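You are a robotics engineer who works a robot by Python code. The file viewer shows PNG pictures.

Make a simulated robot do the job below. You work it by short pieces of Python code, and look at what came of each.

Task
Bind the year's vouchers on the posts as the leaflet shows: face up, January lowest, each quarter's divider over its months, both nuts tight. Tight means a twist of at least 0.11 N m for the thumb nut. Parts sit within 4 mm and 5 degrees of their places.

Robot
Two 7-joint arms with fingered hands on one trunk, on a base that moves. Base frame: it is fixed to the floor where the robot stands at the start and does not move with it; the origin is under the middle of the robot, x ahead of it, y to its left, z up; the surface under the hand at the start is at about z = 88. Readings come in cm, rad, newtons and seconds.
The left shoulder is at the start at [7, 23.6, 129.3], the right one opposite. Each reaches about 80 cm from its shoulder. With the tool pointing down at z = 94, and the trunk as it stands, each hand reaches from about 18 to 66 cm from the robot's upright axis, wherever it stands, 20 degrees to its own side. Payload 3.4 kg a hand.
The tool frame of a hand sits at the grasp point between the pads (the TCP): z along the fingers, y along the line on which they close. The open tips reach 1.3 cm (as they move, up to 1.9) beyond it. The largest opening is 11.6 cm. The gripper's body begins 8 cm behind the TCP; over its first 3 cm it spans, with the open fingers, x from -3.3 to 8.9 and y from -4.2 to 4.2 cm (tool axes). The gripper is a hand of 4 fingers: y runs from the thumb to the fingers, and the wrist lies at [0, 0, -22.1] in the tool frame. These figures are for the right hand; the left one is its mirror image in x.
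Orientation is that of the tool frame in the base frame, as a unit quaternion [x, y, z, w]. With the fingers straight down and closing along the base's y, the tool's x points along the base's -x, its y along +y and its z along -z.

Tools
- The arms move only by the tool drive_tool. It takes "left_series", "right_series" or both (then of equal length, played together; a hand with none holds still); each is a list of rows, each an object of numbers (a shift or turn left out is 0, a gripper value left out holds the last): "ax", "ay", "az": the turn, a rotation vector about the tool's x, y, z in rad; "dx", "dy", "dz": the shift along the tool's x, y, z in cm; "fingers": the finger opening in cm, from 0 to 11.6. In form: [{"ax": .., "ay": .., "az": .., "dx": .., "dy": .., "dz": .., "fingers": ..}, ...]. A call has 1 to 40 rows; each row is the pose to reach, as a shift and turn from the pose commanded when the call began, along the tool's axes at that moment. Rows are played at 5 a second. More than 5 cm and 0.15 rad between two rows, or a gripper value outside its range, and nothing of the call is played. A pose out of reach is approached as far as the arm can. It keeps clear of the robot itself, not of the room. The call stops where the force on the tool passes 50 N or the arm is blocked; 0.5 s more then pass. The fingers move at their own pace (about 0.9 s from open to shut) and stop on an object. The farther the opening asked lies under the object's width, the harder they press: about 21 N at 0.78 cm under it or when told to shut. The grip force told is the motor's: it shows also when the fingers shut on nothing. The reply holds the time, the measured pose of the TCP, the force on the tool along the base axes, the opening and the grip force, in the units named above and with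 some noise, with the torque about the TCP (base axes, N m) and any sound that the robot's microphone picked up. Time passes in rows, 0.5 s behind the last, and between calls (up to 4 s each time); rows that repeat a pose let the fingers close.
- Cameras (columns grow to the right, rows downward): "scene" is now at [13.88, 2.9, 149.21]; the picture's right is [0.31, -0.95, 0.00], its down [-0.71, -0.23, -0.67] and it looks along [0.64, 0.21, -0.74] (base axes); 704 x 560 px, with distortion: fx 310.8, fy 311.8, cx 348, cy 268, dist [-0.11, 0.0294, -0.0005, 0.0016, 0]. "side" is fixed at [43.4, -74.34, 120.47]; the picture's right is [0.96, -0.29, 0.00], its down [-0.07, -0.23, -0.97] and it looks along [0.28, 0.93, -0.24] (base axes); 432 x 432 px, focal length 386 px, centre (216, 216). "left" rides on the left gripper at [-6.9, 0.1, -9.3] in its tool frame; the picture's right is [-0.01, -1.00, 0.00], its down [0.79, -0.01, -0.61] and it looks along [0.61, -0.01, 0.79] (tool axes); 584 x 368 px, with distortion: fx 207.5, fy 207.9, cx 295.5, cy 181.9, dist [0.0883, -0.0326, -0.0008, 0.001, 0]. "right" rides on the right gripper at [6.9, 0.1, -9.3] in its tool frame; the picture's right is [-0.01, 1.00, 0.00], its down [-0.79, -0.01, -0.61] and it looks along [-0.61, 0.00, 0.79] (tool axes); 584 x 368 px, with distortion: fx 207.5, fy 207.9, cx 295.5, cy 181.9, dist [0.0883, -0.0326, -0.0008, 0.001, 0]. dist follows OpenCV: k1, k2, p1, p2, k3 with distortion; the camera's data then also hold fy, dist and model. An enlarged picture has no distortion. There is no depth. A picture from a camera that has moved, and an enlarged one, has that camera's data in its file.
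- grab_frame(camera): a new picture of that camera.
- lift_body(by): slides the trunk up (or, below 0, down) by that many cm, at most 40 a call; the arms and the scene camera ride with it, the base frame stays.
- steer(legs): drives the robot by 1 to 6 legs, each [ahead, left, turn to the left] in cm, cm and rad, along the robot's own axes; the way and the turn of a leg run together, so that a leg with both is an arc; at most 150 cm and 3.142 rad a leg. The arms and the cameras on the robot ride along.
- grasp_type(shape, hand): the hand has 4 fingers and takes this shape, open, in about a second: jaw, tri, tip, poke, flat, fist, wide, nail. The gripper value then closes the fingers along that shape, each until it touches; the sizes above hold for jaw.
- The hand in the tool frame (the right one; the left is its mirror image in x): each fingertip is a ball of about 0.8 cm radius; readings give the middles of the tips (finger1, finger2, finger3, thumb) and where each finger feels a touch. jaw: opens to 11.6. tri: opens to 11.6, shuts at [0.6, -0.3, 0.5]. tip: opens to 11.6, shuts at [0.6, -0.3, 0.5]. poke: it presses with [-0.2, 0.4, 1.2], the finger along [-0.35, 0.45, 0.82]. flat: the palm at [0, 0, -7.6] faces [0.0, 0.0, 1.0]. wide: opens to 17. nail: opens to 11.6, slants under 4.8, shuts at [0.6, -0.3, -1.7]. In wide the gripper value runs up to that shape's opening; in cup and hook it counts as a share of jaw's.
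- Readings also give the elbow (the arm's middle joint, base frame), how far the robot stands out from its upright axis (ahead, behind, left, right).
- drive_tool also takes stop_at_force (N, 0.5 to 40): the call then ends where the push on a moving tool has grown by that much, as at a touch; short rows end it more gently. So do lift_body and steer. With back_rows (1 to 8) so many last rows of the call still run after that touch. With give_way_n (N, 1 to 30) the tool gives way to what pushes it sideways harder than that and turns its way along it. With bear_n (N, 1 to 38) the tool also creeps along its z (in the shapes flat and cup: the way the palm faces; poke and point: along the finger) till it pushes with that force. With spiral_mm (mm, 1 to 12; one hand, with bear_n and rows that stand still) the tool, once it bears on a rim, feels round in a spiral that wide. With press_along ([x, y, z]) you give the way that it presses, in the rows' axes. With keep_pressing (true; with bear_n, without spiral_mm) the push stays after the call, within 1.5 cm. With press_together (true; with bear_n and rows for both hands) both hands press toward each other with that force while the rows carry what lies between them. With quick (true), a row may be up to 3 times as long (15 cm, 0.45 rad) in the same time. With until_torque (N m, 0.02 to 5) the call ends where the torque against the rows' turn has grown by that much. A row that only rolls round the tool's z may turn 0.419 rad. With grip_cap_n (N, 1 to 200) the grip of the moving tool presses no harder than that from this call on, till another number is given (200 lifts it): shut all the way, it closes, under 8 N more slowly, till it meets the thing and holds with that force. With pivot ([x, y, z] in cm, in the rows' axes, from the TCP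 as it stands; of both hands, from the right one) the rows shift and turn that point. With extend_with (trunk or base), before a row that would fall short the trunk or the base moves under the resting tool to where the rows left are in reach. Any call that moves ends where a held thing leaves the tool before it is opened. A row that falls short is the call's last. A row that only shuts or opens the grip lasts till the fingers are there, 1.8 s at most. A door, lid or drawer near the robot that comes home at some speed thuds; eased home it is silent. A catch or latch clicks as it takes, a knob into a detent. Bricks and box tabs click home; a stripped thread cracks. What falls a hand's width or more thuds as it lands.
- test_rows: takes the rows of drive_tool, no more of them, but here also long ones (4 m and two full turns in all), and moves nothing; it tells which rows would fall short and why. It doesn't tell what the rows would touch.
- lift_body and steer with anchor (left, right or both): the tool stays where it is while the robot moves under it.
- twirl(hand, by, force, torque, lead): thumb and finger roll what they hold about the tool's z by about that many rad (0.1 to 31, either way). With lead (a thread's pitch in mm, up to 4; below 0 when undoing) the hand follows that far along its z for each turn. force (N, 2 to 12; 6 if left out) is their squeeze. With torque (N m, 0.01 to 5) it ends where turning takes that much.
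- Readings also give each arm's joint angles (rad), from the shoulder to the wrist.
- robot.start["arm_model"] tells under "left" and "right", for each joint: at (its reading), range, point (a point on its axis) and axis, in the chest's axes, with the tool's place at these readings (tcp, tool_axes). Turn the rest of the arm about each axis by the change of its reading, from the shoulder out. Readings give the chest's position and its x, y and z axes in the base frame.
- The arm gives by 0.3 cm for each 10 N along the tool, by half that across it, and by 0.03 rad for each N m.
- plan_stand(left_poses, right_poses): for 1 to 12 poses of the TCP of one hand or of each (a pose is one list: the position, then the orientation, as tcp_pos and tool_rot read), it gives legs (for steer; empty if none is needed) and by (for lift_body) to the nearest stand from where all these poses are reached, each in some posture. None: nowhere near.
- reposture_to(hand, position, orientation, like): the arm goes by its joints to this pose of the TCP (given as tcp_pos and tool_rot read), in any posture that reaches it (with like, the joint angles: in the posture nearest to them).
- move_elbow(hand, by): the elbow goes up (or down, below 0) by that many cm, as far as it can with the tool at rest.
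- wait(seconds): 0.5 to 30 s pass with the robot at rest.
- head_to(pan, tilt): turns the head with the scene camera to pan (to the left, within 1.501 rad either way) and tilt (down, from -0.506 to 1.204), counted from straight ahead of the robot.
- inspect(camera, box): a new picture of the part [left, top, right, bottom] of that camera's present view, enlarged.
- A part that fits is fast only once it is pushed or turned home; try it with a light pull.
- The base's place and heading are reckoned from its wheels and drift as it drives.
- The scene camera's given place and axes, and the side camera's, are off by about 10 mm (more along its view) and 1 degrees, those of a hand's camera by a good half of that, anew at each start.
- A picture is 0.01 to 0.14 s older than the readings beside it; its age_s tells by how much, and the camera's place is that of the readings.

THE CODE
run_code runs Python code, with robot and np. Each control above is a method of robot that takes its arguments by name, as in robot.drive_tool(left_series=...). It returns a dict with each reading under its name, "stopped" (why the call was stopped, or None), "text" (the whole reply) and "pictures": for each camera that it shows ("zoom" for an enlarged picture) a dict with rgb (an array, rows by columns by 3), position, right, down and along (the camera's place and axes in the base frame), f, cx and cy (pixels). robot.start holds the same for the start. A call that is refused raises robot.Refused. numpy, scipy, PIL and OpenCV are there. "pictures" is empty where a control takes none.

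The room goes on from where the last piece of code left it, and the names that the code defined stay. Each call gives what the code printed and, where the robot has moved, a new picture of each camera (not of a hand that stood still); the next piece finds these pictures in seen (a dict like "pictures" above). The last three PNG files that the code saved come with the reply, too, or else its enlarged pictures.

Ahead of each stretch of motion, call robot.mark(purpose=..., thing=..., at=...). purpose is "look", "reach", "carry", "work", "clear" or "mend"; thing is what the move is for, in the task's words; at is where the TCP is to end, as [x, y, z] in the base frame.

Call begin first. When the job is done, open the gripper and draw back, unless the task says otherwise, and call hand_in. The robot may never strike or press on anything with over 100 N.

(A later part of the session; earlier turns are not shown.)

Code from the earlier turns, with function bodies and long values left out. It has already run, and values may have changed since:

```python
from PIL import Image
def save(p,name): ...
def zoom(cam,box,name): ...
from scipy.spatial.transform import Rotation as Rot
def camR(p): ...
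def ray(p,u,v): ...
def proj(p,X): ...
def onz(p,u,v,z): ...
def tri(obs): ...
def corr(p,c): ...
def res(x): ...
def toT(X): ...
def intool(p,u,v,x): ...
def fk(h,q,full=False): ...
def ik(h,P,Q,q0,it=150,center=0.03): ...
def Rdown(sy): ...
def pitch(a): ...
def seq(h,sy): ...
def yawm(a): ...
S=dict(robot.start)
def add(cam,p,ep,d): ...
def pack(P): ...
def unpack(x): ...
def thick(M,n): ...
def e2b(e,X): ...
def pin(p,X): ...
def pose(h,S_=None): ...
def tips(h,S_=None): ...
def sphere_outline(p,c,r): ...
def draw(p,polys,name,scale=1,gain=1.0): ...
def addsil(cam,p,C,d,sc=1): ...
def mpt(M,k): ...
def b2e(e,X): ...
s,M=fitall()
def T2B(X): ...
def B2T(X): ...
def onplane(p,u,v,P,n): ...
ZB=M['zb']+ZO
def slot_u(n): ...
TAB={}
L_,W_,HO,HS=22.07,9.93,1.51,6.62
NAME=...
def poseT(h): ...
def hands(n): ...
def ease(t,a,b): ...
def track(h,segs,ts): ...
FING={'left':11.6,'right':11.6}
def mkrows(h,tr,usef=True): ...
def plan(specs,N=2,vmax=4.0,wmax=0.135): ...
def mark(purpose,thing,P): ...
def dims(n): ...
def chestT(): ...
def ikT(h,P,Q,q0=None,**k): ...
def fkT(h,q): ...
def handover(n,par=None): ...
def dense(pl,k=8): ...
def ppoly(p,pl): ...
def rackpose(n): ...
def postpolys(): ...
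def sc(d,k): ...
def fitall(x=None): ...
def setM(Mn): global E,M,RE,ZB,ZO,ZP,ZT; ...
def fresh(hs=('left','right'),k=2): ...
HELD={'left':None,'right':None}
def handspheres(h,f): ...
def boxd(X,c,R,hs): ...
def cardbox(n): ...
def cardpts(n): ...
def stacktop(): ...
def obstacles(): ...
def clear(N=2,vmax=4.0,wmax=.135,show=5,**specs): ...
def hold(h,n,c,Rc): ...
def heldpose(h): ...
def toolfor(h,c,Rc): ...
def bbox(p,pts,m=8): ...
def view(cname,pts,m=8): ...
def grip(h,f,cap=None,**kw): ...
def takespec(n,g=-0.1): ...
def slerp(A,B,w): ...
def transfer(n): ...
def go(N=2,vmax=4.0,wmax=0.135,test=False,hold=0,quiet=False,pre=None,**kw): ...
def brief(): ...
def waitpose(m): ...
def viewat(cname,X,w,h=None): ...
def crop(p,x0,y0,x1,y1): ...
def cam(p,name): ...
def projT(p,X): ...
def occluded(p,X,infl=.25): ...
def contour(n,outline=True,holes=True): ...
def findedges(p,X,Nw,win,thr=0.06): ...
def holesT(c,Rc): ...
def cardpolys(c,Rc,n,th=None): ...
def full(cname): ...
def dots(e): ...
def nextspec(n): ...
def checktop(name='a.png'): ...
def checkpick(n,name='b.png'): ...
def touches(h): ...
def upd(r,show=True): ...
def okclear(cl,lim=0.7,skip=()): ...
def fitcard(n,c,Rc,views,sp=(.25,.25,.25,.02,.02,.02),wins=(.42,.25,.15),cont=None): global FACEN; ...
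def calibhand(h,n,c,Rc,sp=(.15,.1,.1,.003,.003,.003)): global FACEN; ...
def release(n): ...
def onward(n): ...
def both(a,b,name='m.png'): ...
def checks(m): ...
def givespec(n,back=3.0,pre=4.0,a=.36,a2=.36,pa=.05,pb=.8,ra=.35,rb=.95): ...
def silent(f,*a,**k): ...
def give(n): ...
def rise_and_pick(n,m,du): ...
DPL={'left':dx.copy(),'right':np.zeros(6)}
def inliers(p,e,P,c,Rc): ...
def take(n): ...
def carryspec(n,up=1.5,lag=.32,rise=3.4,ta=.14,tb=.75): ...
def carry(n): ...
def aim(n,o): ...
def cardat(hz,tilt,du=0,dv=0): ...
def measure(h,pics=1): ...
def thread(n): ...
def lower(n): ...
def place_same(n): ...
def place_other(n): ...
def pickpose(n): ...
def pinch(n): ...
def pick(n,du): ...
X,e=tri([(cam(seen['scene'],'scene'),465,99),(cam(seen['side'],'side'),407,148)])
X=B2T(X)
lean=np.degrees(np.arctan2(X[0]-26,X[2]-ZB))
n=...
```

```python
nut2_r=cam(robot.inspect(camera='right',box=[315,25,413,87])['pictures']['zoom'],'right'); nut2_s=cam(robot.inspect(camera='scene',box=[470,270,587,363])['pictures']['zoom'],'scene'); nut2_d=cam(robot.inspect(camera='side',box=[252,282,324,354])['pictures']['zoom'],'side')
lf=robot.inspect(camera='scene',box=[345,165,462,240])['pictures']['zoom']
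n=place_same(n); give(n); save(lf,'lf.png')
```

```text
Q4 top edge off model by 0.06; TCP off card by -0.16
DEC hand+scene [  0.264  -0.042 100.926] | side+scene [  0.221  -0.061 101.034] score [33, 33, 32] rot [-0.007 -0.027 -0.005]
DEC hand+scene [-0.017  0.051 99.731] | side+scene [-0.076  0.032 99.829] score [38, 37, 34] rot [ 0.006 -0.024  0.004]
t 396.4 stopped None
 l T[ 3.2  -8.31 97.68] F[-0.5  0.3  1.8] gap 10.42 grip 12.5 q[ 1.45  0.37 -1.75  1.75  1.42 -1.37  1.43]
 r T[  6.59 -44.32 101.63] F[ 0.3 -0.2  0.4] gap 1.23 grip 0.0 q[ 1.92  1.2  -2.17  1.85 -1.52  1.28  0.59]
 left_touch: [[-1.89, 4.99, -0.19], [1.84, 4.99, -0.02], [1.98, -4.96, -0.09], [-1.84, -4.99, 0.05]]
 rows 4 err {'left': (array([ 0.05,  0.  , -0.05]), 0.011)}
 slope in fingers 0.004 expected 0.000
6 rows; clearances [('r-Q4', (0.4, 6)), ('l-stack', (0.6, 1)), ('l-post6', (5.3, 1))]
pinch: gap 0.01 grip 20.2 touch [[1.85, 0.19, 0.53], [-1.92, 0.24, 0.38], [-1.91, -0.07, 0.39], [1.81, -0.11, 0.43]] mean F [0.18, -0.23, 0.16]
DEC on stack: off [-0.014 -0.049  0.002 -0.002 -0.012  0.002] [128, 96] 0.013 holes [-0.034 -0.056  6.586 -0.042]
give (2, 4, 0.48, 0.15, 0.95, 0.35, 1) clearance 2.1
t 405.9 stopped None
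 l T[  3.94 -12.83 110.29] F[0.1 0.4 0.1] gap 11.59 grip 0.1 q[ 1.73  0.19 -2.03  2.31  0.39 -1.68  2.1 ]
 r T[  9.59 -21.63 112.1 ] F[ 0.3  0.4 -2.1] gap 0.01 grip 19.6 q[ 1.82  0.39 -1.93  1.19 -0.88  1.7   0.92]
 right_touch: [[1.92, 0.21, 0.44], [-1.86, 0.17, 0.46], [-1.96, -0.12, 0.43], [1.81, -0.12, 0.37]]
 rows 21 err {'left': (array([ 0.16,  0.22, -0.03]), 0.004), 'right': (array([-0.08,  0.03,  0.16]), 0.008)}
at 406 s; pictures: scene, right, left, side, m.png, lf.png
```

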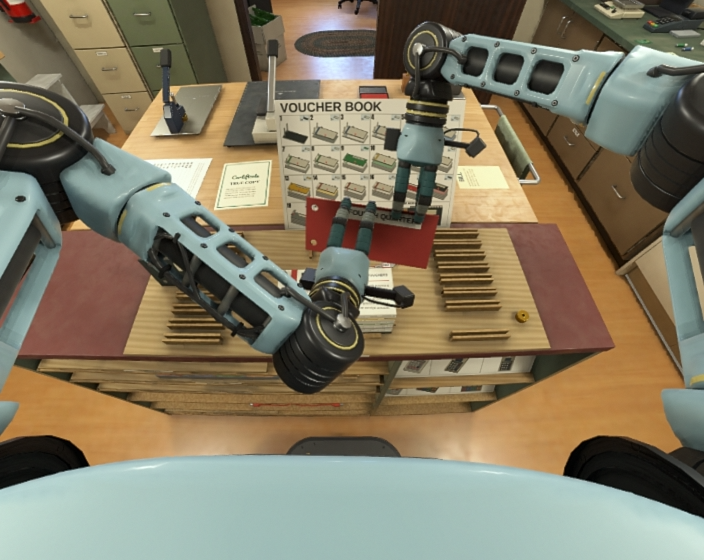

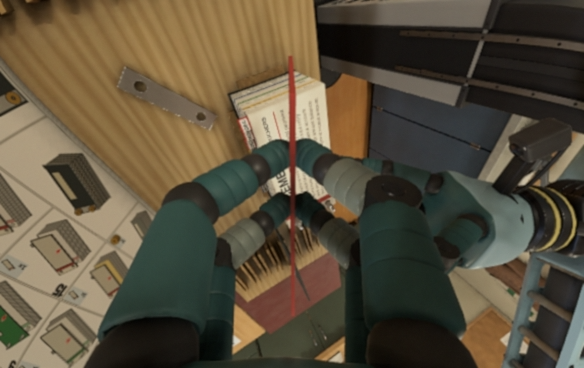

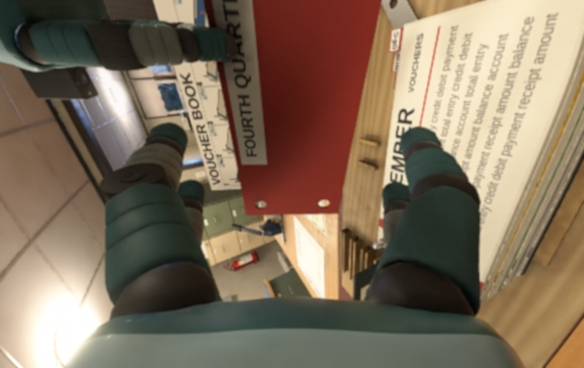

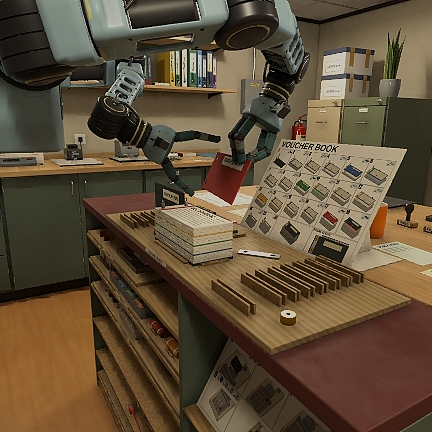

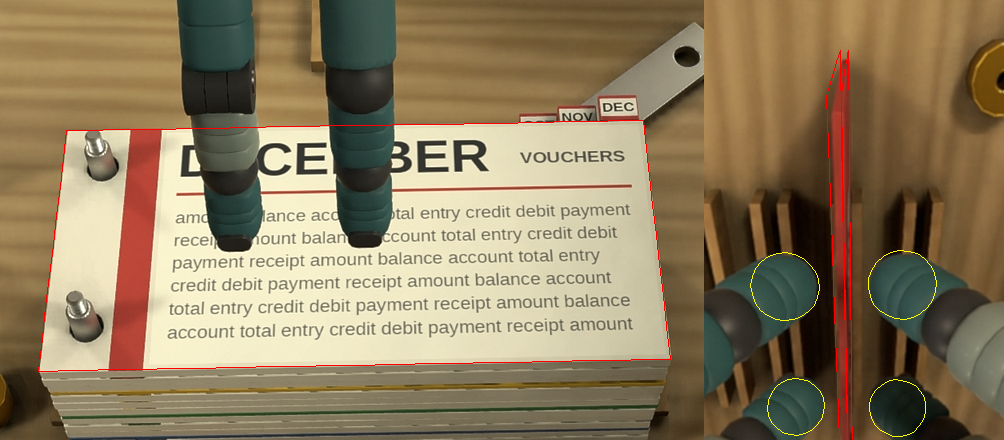

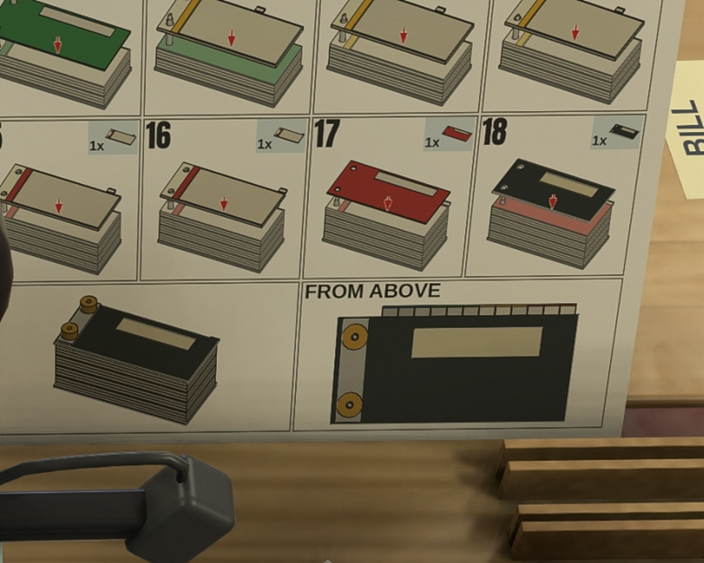

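```python
take(n); carry(n); o=measure(hands(n)[1])
```

```text
Q4 in giver [ 0.149 -0.189 -0.012 -0.002  0.001  0.001] [105, 101] 0.049
take: gap 10.47 touch [[-1.92, 4.86, -0.27], [1.75, 4.9, -0.35], [1.84, -5.03, -0.15], [-1.81, -5.14, -0.05]] F [-0.3, 0.05, 0.12]
card in taker [-1.211  0.083 -0.081] tilt [0.    0.004 0.001]
carry {} [('r-heldQ4', (0.9, 1)), ('hands', (1.5, 1)), ('Q4-post0', (1.7, 22))]
t 415.4 stopped None
 l T[  3.41  -8.38 101.25] F[-0.2  0.9 -0.4] gap 10.44 grip 11.5 q[ 1.57  0.37 -1.76  1.78  1.52 -1.38  1.44]
 r T[  5.78 -35.53 112.99] F[0.7 0.2 0.2] gap 11.61 grip 0.1 q[ 2.15  1.32 -2.05  2.31 -1.72  1.28  0.95]
 left_touch: [[-1.87, 4.92, -0.33], [1.87, 4.99, -0.3], [1.93, -5.04, -0.15], [-1.76, -4.97, -0.1]]
 rows 23 err {'left': (array([ 0.1 , -0.07, -0.08]), 0.002), 'right': (array([-0.22, -0.03, -0.01]), 0.006)}
Q4 hand+scene [  0.266   0.002 101.172] | side+scene [  0.321   0.026 101.08 ] score [29, 8, 29] rot [-0.004 -0.038 -0.003]
at 415 s; pictures: scene, right, left, side, m.png
```

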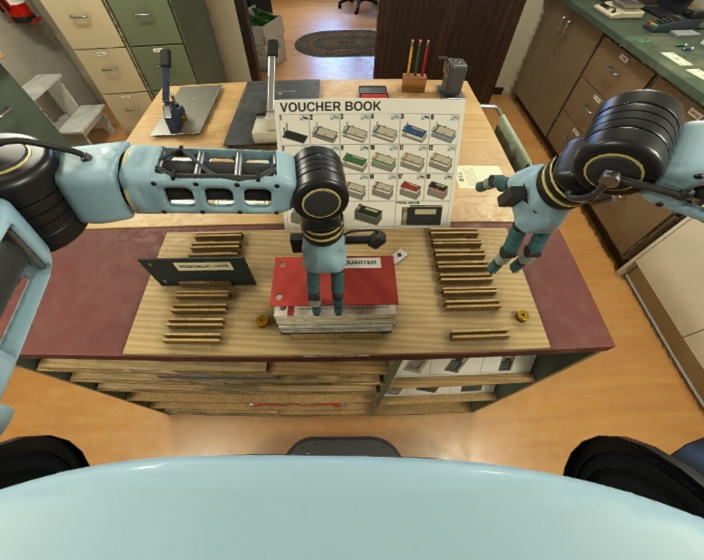

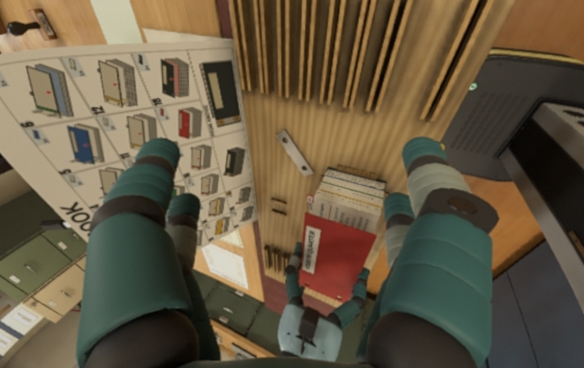

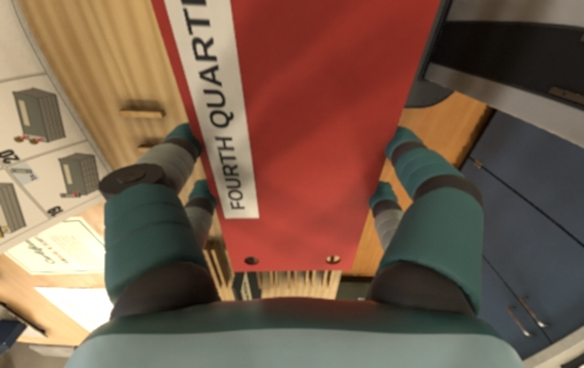

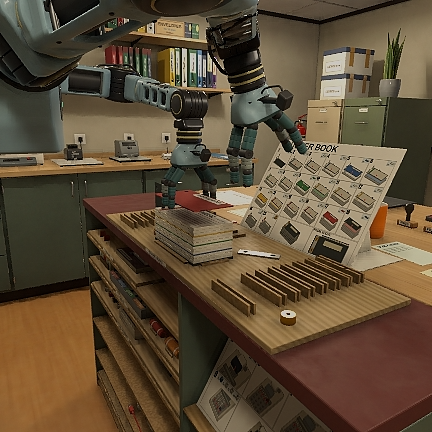

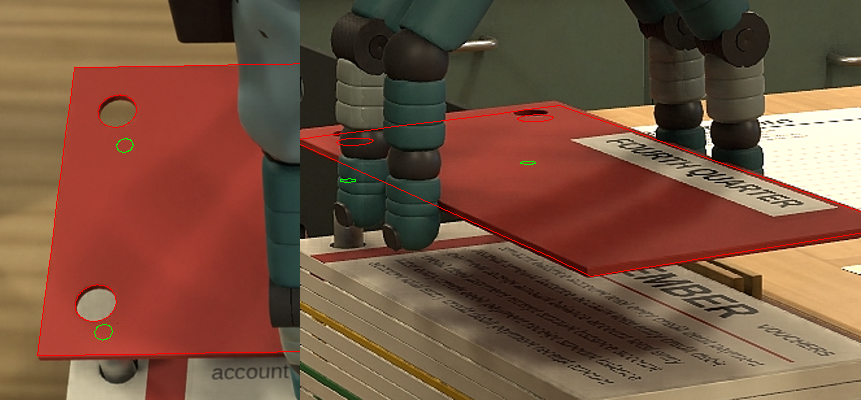

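```python
BIAS={'left':np.array([-.07,-.02,.12]),'right':np.zeros(3)}
def measure(h,pics=1):
    fresh(k=1); n=HELD[h][0]; c,Rc=heldpose(h); sp=(.2,.25,.25,.02,.02,.02)
    qa=viewat('scene',c+[0,6.5,0],117); qb=viewat('scene',c,165); qs=viewat('side',c+[0,-1,0],72); qh=corr(robot.inspect(camera=h,box=[120,0,470,330])['pictures']['zoom'],M[h]+DPL[h])
    o1=fitcard(n,c,Rc,[qa,qb,qh],sp=sp); o1=(o1[0]+BIAS[h],o1[1]); d=o1[0]-B2T(qa['position']); d/=np.linalg.norm(d); P=contour(n)[0]; res=[]
    for k in (-.15,0,.15):
        o=fitcard(n,o1[0]+k*d,o1[1],[qa,qb,qs,qs],sp=sp,wins=(.15,.1) if n in TAB else (.11,.08)); dd=np.linalg.norm(holesT(o[0],o[1]).mean(0)-holesT(o1[0],o1[1]).mean(0))
        res.append((inliers(qs,o[5][2],P,o[0],o[1])-60*dd,k,o))
    sc_,k,o=max(res,key=lambda x:x[0])
    print(n,'hand+scene',holesT(o1[0],o1[1]).mean(0)-[HS/2,0,0],'| side+scene',holesT(o[0],o[1]).mean(0)-[HS/2,0,0],'score',[round(x[0]) for x in res],'rot',Rot.from_matrix(o[1]).as_rotvec())
    o=o1 if sc_<18 else ((o[0]+o1[0])/2,slerp(o[1],o1[1],.5))
    if pics:
        pls=cardpolys(o[0],o[1],n); pls=[pls[0]]+pls[2:]; g=1.2 if n!='COV' else 2.2
        draw(qa,[(ppoly(qa,x),'cyan') for x in pls]+[(ppoly(qa,x),'lime') for x in postpolys()[:2]],'a.png',1,g)
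        draw(qs,[(ppoly(qs,x),'cyan') for x in pls]+[(ppoly(qs,x),'lime') for x in postpolys()[:2]],'b.png',1.3,g+.3)
        draw(qh,[(ppoly(qh,x),'cyan') for x in pls[1:]],'c.png',1.5,g); uv=projT(qh,holesT(*o[:2]).mean(0))[0]*1.5
        Image.open('c.png').crop((uv[0]-150,uv[1]-100,uv[0]+150,uv[1]+100)).save('c.png')
        Image.open('a.png').crop((150,80,450,480)).save('a.png'); Image.open('b.png').crop((0,100,561,500)).save('b.png'); both('a.png','b.png','d.png'); both('d.png','c.png')
    return o
thread(n); o=measure('left')
```

```text
Q4 hand+scene [  0.196  -0.018 101.293] | side+scene [  0.15   -0.031 101.356] score [39, 37, 16] rot [-0.002 -0.027 -0.001]
Q4 hand+scene [ 0.015  0.049 99.493] | side+scene [ 0.054  0.06  99.433] score [9, 40, 41] rot [-0.002 -0.028 -0.002]
Q4 hand+scene [ 0.014  0.049 99.493] | side+scene [ 0.054  0.06  99.432] score [21, 42, 42] rot [-0.002 -0.028 -0.002]
at 417 s; pictures: scene, left, side, m.png
```

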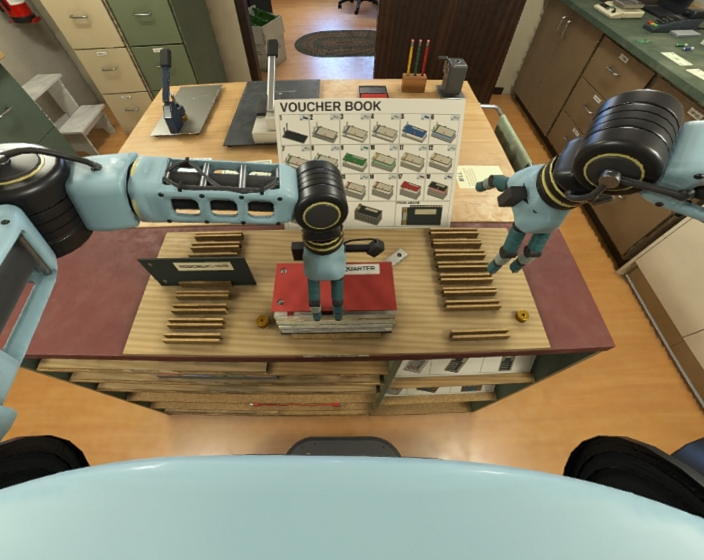

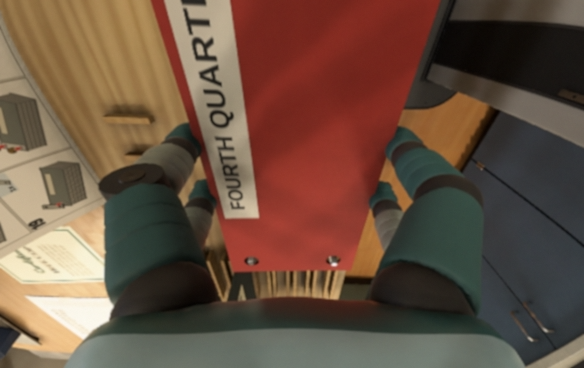

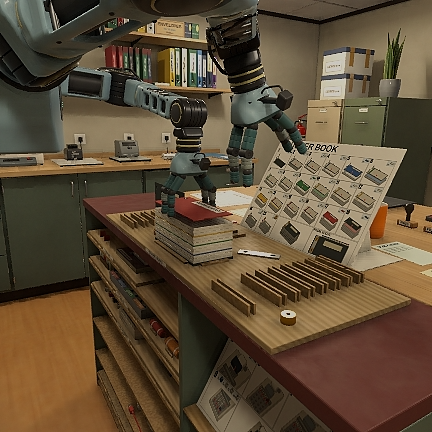

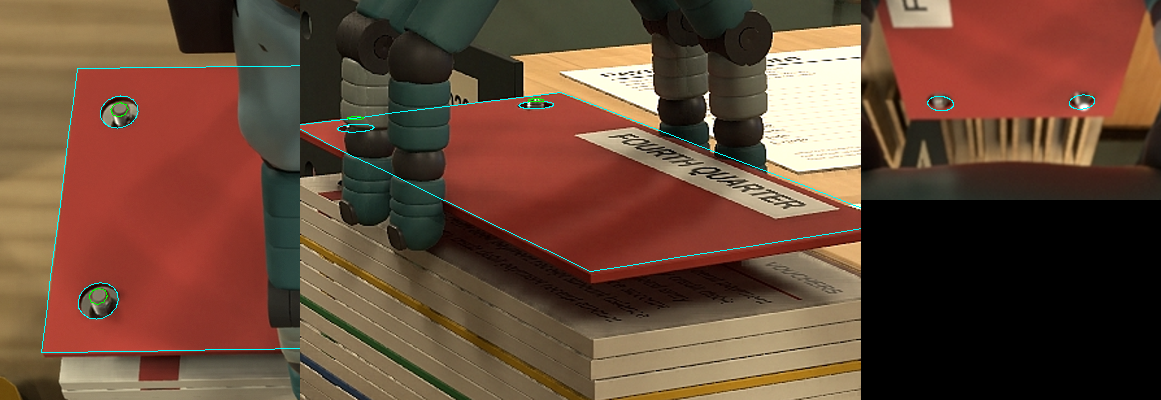

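```python
aim(n,o); lower(n); release(n); onward(n); n='COV'; checktop('a.png'); Image.open('a.png').crop((0,40,704,480)).save('a.png')
fresh(k=1); q=cam(robot.inspect(camera='left',box=[215,20,375,240])['pictures']['zoom'],'left')
draw(q,[(ppoly(q,x),'red') for x in cardpolys(*rackpose(n),n)[:2]]+[(sphere_outline(q,x,.78),'yellow') for x in tips('left')],'b.png',2,1.8); Image.open('b.png').crop((400,0,770,744)).save('b.png'); both('a.png','b.png'); print(poseT('left')[0],slot_u(n))
```

```text
t 417.9 stopped None
 l T[ 3.37 -8.51 98.21] F[-0.7 -0.2  1.4] gap 10.44 grip 11.5 q[ 1.51  0.35 -1.8   1.74  1.47 -1.34  1.44]
 r T[  5.76 -35.52 113.  ] F[-1.   0.1 -0.5] gap 11.61 grip 0.0 q[ 2.15  1.31 -2.05  2.31 -1.72  1.28  0.95]
 left_touch: [[-1.89, 5.04, -0.24], [1.89, 5.07, -0.25], [1.9, -5.06, 0.06], [-1.76, -5.02, -0.01]]
 rows 4 err {'left': (array([ 0.28, -0.02,  0.11]), 0.009)}
 slope in fingers 0.009 expected -0.000
22 rows; clearances [('l-stack', (0.7, 1)), ('l-COV', (1.7, 22)), ('l-post0', (4.4, 11))]
t 424.9 stopped None
 l T[ 10.07  24.11 101.91] F[ 0.3  0.  -0.5] gap 1.28 grip 0.2 q[ 1.58  1.17 -1.77  1.72  1.55 -1.38  0.57]
 r T[  5.86 -35.37 112.93] F[1.  0.1 0.7] gap 11.61 grip 0.1 q[ 2.18  1.31 -2.09  2.31 -1.72  1.27  0.96]
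 rows 22 err {'left': (array([-0.01,  0.1 , -0.25]), 0.004)}
Q4 on stack: off [ 0.019 -0.051 -0.002 -0.002 -0.009  0.006] [139, 95] 0.011 holes [-0.037 -0.071  6.582 -0.031]
[  9.869  24.058 101.971] 10.085526642733088
at 425 s; pictures: scene, left, side, m.png
```

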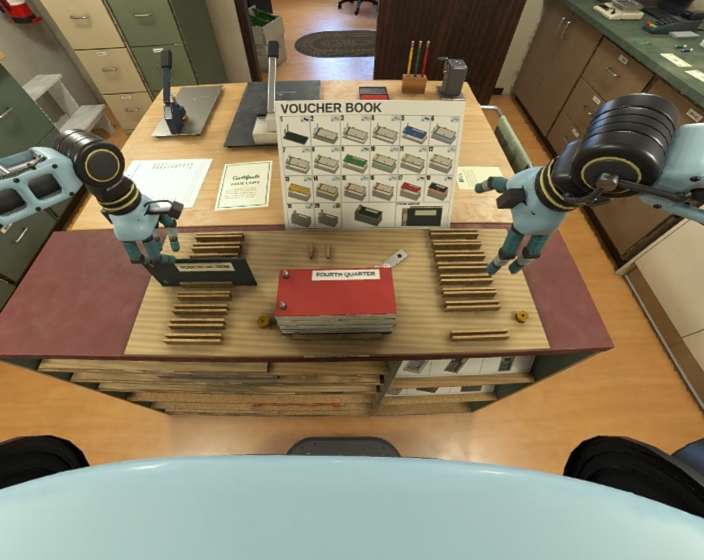

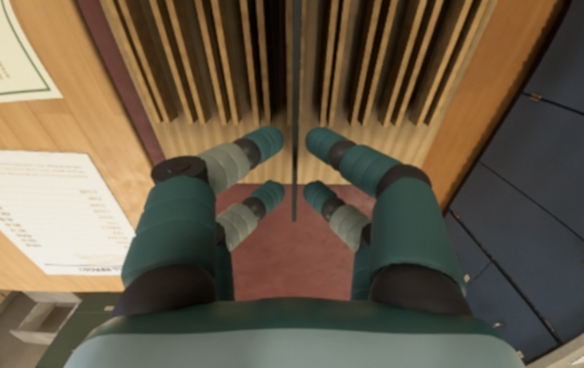

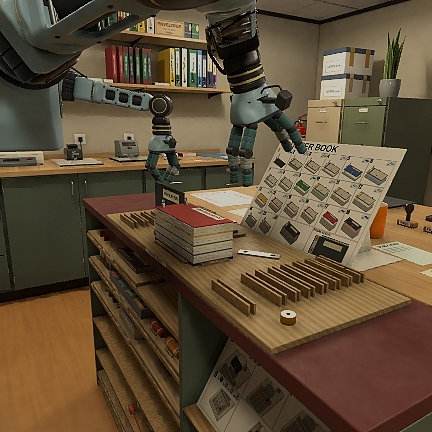

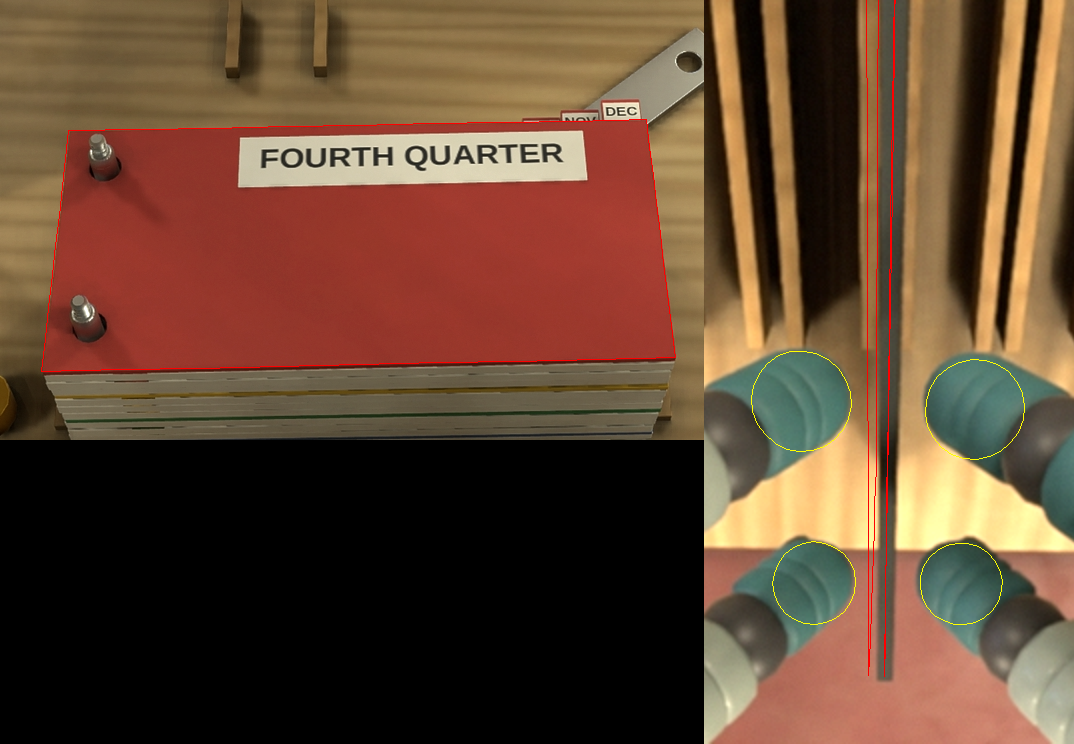

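```python
M['tc']=0.36
pick(n,-0.2); give(n)
```

```text
pinch: gap 0.31 grip 14.9 touch [[-1.93, 0.21, 0.35], [1.86, 0.21, 0.44], [1.88, -0.2, 0.42], [-1.81, -0.16, 0.31]] mean F [-0.07, -0.1, 0.12]
give (0, 4, 0.36, 0.05, 0.8, 0.35, 0.95) clearance 1.3
t 432.6 stopped None
 l T[  7.75   1.2  112.76] F[ 0.8 -0.7 -1.2] gap 0.33 grip 14.9 q[ 1.68  0.49 -1.65  1.36  2.04 -1.79  1.06]
 r T[  3.24  -6.62 110.16] F[-0.8  0.2 -0.1] gap 11.61 grip 0.1 q[ 1.96 -0.06 -2.15  2.27 -2.55  1.64  2.4 ]
 left_touch: [[-1.91, 0.21, 0.34], [1.86, 0.23, 0.4], [1.96, -0.19, 0.38], [-1.78, -0.18, 0.41]]
 rows 18 err {'left': (array([-0.11,  0.07, -0.02]), 0.005), 'right': (array([-0.01, -0.18, -0.03]), 0.003)}
at 433 s; pictures: scene, right, left, side
```

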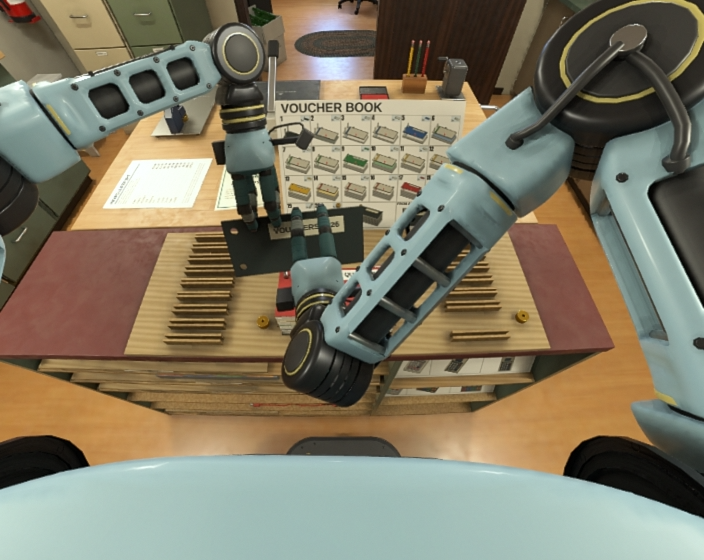

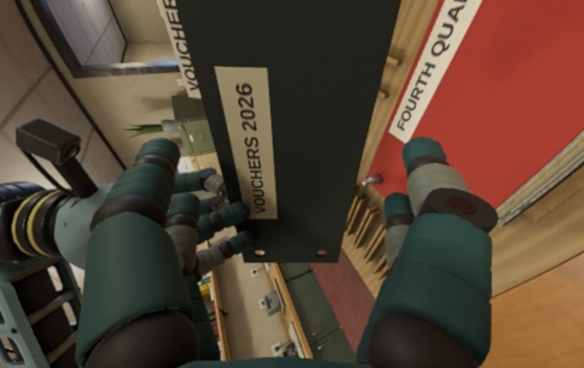

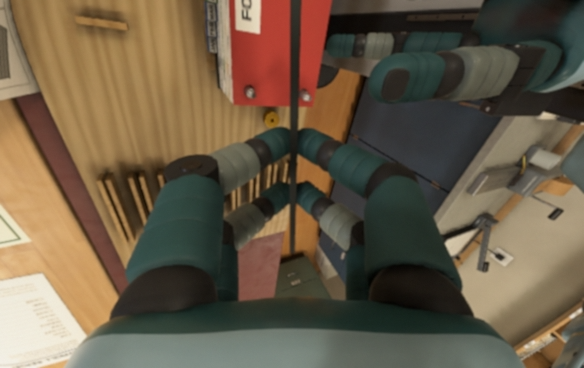

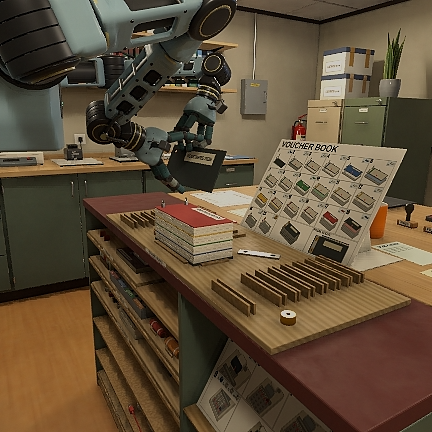

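```python
M['tc']=0.4
NEXTP=(np.array([3,19,109.]),yawm(-np.pi/2)@Rdown(1)); NEXTF=4.0
take(n); carry(n); o=measure('right')
```

```text
COV in giver [ 0.153  0.014 -0.012 -0.001  0.002 -0.014] [106, 85] 0.04
take: gap 10.66 touch [[1.89, 5.2, 0.09], [-1.94, 5.11, 0.04], [-1.87, -5.2, -0.02], [1.73, -5.2, 0.05]] F [0.03, -0.06, 0.2]
card in taker [-2.539 -0.085 -0.178] tilt [-0.001  0.002  0.003]
[('l-heldCOV', (-0.7, 12)), ('hands', (1.4, 1)), ('COV-post0', (1.7, 28)), ('COV-post6', (1.7, 28))]
Traceback (most recent call last):
  File "code85", line 4, in <module>
    take(n); carry(n); o=measure('right')
             ~~~~~^^^
  File "code58", line 18, in carry
    print(list(cl.items())[:4]); raise Exception('carry not clear')
                                 ^^^^^^^^^^^^^^^^^^^^^^^^^^^^^^^^^^
Exception: carry not clear
at 435 s; pictures: scene, right, side, 1083_zoom.png, 1084_zoom.png
```

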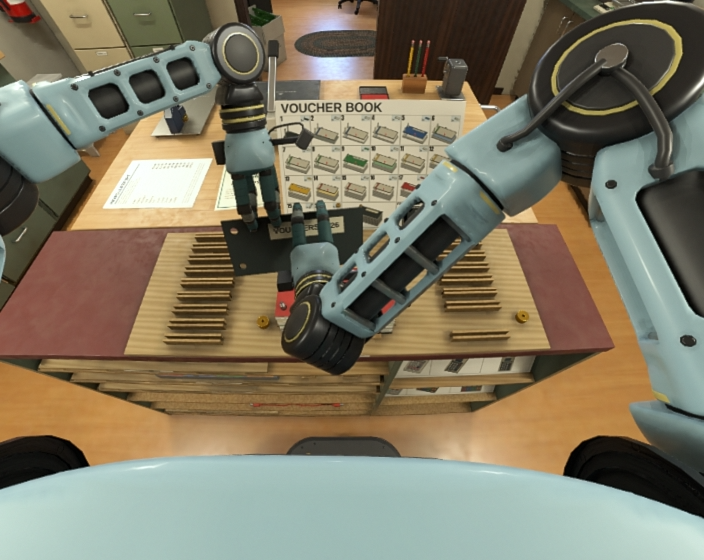

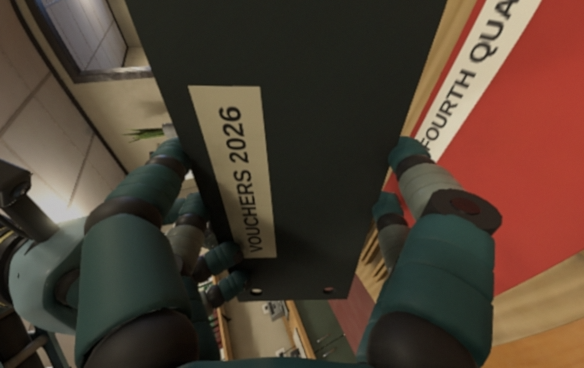

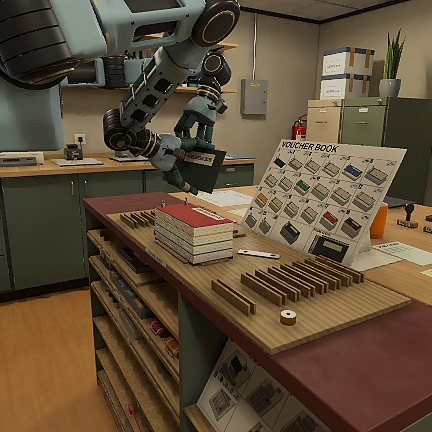

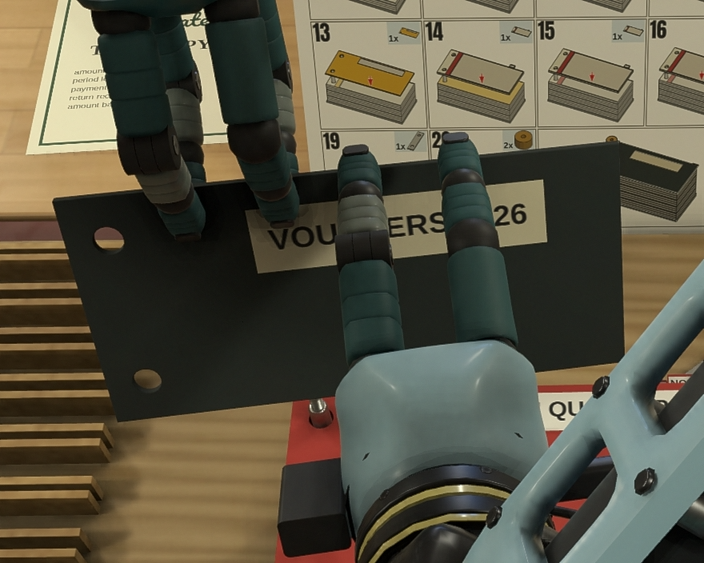

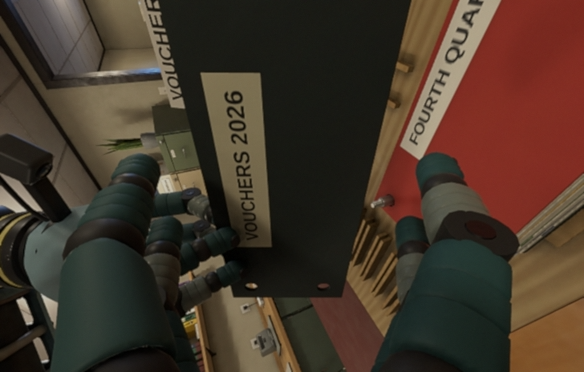

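```python
NEXTP=(np.array([4,20,114.]),yawm(-np.pi/2)@Rdown(1))
carry(n); o=measure('right')
```

```text
[('l-heldCOV', (0.5, 2)), ('hands', (1.4, 1)), ('COV-post0', (1.7, 28)), ('COV-post6', (1.7, 28))]
Traceback (most recent call last):
  File "code86", line 3, in <module>
    carry(n); o=measure('right')
    ~~~~~^^^
  File "code58", line 18, in carry
    print(list(cl.items())[:4]); raise Exception('carry not clear')
                                 ^^^^^^^^^^^^^^^^^^^^^^^^^^^^^^^^^^
Exception: carry not clear
at 435 s; pictures: none, as the robot has not moved
```

```python
pk,pl=hands(n); FING[pk]=2.2; spec,P=carryspec(n); cl=clear(**spec)
if okclear(cl,.35) and cl['hands'][0]>=.9 and go(test=True,pre={pk:2.2},**spec):
    mark('carry',NAME[n],P); go(pre={pk:2.2},**spec); o=measure('right')
```

```text
23 rows; clearances [('l-heldCOV', (0.5, 2)), ('hands', (1.4, 1)), ('COV-post0', (1.7, 23)), ('COV-post6', (1.7, 23)), ('r-stack', (2.3, 23))]
t 441.4 stopped None
 l T[  4.06  20.   114.08] F[ 1.1  0.7 -0.6] gap 3.99 grip 0.1 q[ 1.71  1.28 -1.53  2.04  1.69 -1.71 -0.78]
 r T[  3.26 -12.01 101.5 ] F[0.  0.  0.3] gap 10.65 grip 11.8 q[ 1.77  0.32 -1.98  1.79 -1.46  1.2   1.4 ]
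 right_touch: [[1.89, 5.23, 0.19], [-1.9, 5.15, 0.35], [-1.94, -5.3, 0.07], [1.74, -5.19, -0.03]]
 rows 24 err {'left': (array([ 0.06, -0.  ,  0.08]), 0.008), 'right': (array([-0.05,  0.05, -0.12]), 0.003)}
COV hand+scene [  0.026   0.206 101.021] | side+scene [  0.119   0.239 100.843] score [4, 35, 34] rot [-0.021 -0.041 -0.008]
at 441 s; pictures: scene, right, left, side, m.png
```

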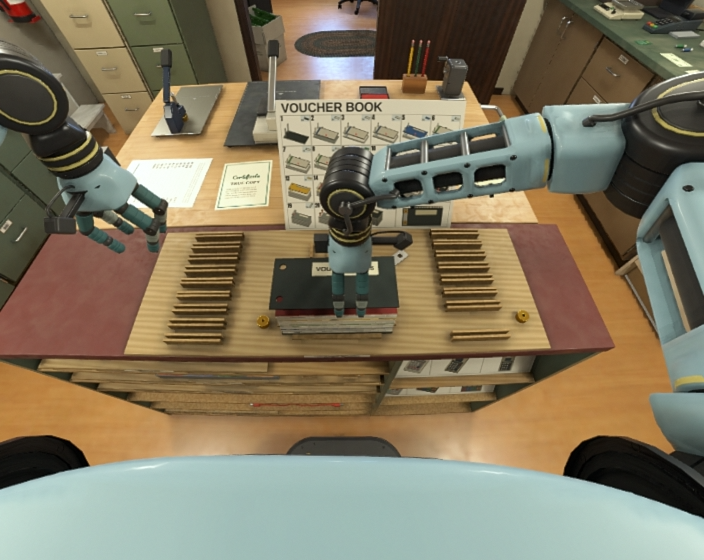

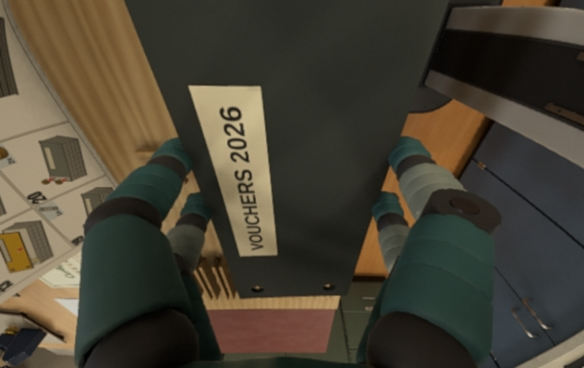

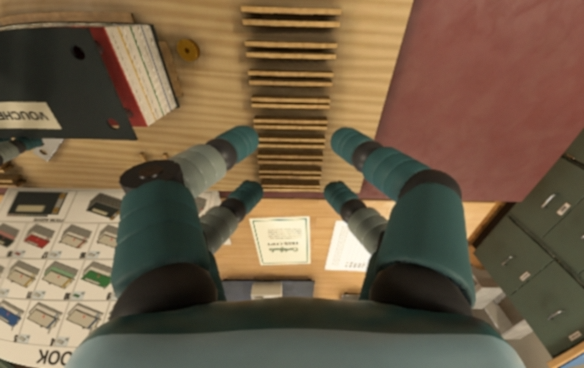

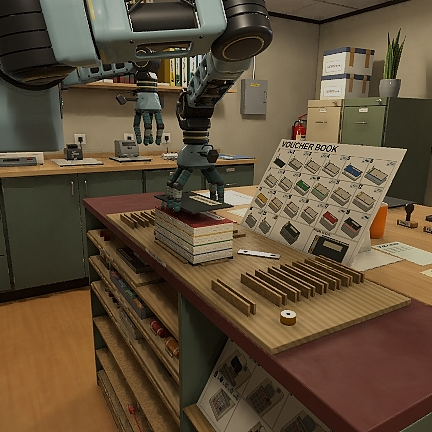

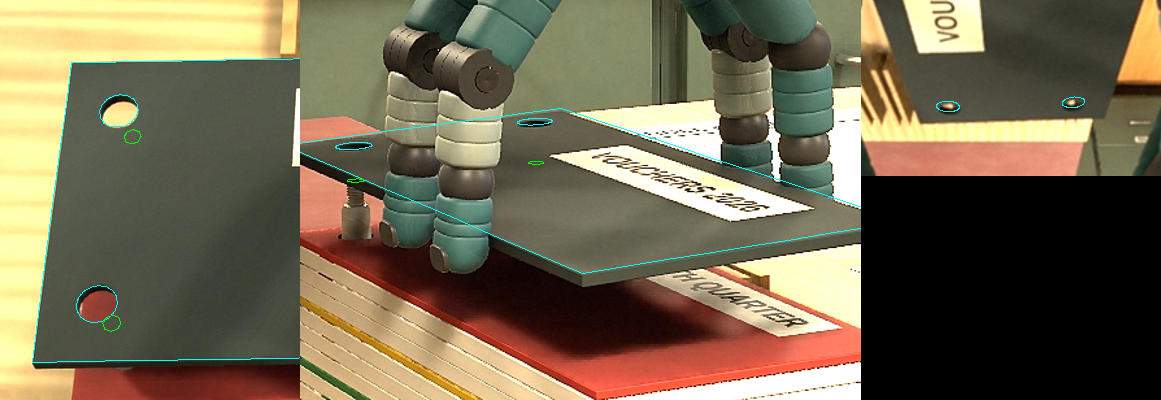

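```python
thread(n); o=measure('right')
```

```text
COV hand+scene [  0.025   0.206 101.021] | side+scene [  0.118   0.239 100.844] score [5, 36, 33] rot [-0.021 -0.041 -0.008]
COV hand+scene [ 0.07  -0.043 99.298] | side+scene [ 0.019 -0.058 99.378] score [41, 41, 39] rot [-0.024 -0.039  0.   ]
COV hand+scene [ 0.072 -0.042 99.298] | side+scene [ 0.021 -0.057 99.378] score [41, 40, 39] rot [-0.024 -0.039  0.   ]
at 443 s; pictures: scene, right, side, m.png
```

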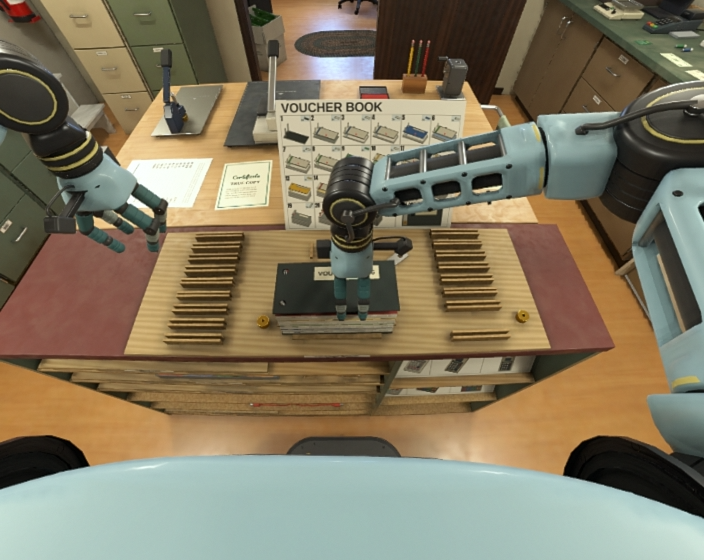

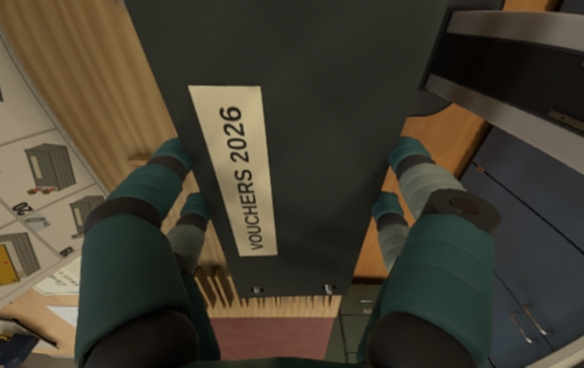

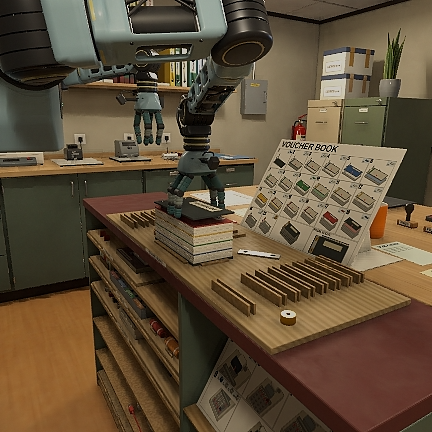

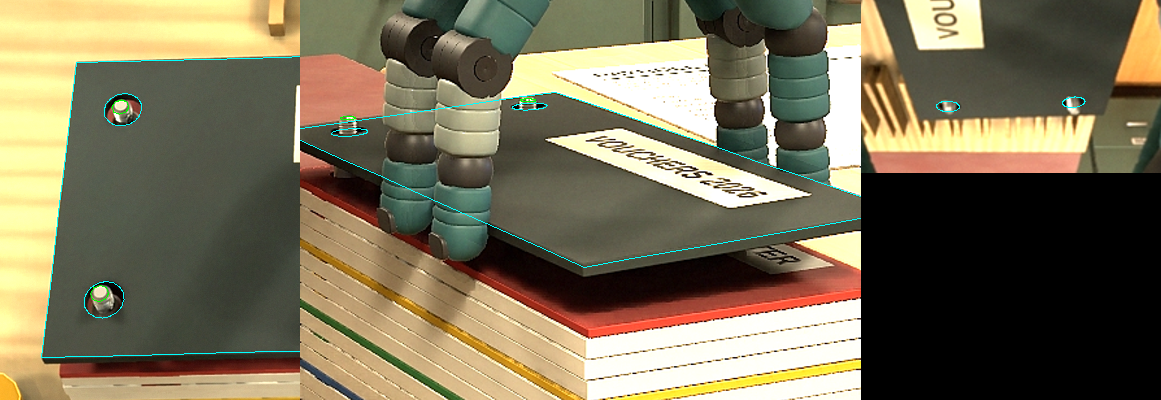

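```python
aim(n,o); lower(n); release(n)
b=M['bar']; BD=np.array([np.cos(b[2]),np.sin(b[2]),0]); BC=np.array([b[0],b[1],ZB])+BD*HS/2; print(BC,BD)
def Rx(x): x=np.array(x,float); z=np.array([0,0,-1.]); return np.stack([x,np.cross(z,x),z],1)
p=poseT('right')[0]; Pb=BC+[0,0,15]-Rx(BD)@np.array([.6,-.3,0])
spec={'right':[(np.r_[p[:2],104.],None,None,0,.45),(Pb,Rx(BD),None,.25,1)]}; cl=clear(show=3,**spec)
if okclear(cl,.5,skip=('stack',)) and go(test=True,**spec):
    mark('reach','bar',Pb); go(**spec)
    r=upd(robot.grasp_type(shape='nail',hand='right'),False); FING['right']=S['right_finger_gap']; brief(); print(S['right_fingertips'])
checktop('a.png')
```

```text
t 443.9 stopped None
 l T[  4.1   20.02 114.09] F[-0.3  0.1  0.2] gap 3.99 grip 0.0 q[ 1.71  1.28 -1.53  2.04  1.69 -1.71 -0.78]
 r T[  3.33 -12.27  98.66] F[ 0.1 -0.3  0.1] gap 10.66 grip 11.5 q[ 1.71  0.32 -2.01  1.78 -1.51  1.14  1.39]
 right_touch: [[1.89, 5.22, 0.16], [-1.93, 5.19, 0.26], [-1.9, -5.22, 0.1], [1.73, -5.15, -0.11]]
 rows 4 err {'right': (array([-0.06, -0.13,  0.04]), 0.007)}
 slope in fingers -0.040 expected -0.016
[ 15.059 -21.797  89.204] [ 0.63  -0.776  0.   ]
11 rows; clearances [('r-stack', (0.8, 1)), ('r-board', (8.6, 1)), ('r-post6', (9.3, 1))]
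t 447.9 stopped None
 l T[  4.09  19.99 114.1 ] F[ 0.9 -0.7 -1.1] gap 3.99 grip 0.0 q[ 1.71  1.28 -1.53  2.04  1.69 -1.71 -0.78]
 r T[ 14.51 -21.47 104.24] F[ 0.6 -0.1  0.1] gap 11.53 grip 0.1 q[ 1.74  0.47 -1.92  1.47 -1.39  1.31  0.25]
 rows 11 err {'right': (array([0.06, 0.05, 0.04]), 0.008)}
t 448.8 stopped None
 l T[  4.09  19.99 114.1 ] F[-0.1 -0.4 -0.4] gap 3.99 grip 0.1 q[ 1.71  1.28 -1.53  2.04  1.69 -1.71 -0.78]
 r T[ 14.51 -21.47 104.24] F[-0.5  0.7  0.6] gap 11.53 grip 0.0 q[ 1.74  0.47 -1.92  1.47 -1.39  1.31  0.26]
[[1.95, 6.64, 0.44], [-1.9, 6.45, 0.53], [-1.87, -6.63, 0.47], [1.84, -6.62, 0.52]]
COV on stack: off [-0.07   0.011 -0.014 -0.002 -0.012 -0.001] [140, 92] 0.021 holes [-0.061  0.014  6.559  0.008]
at 449 s; pictures: scene, right, side, a.png
```

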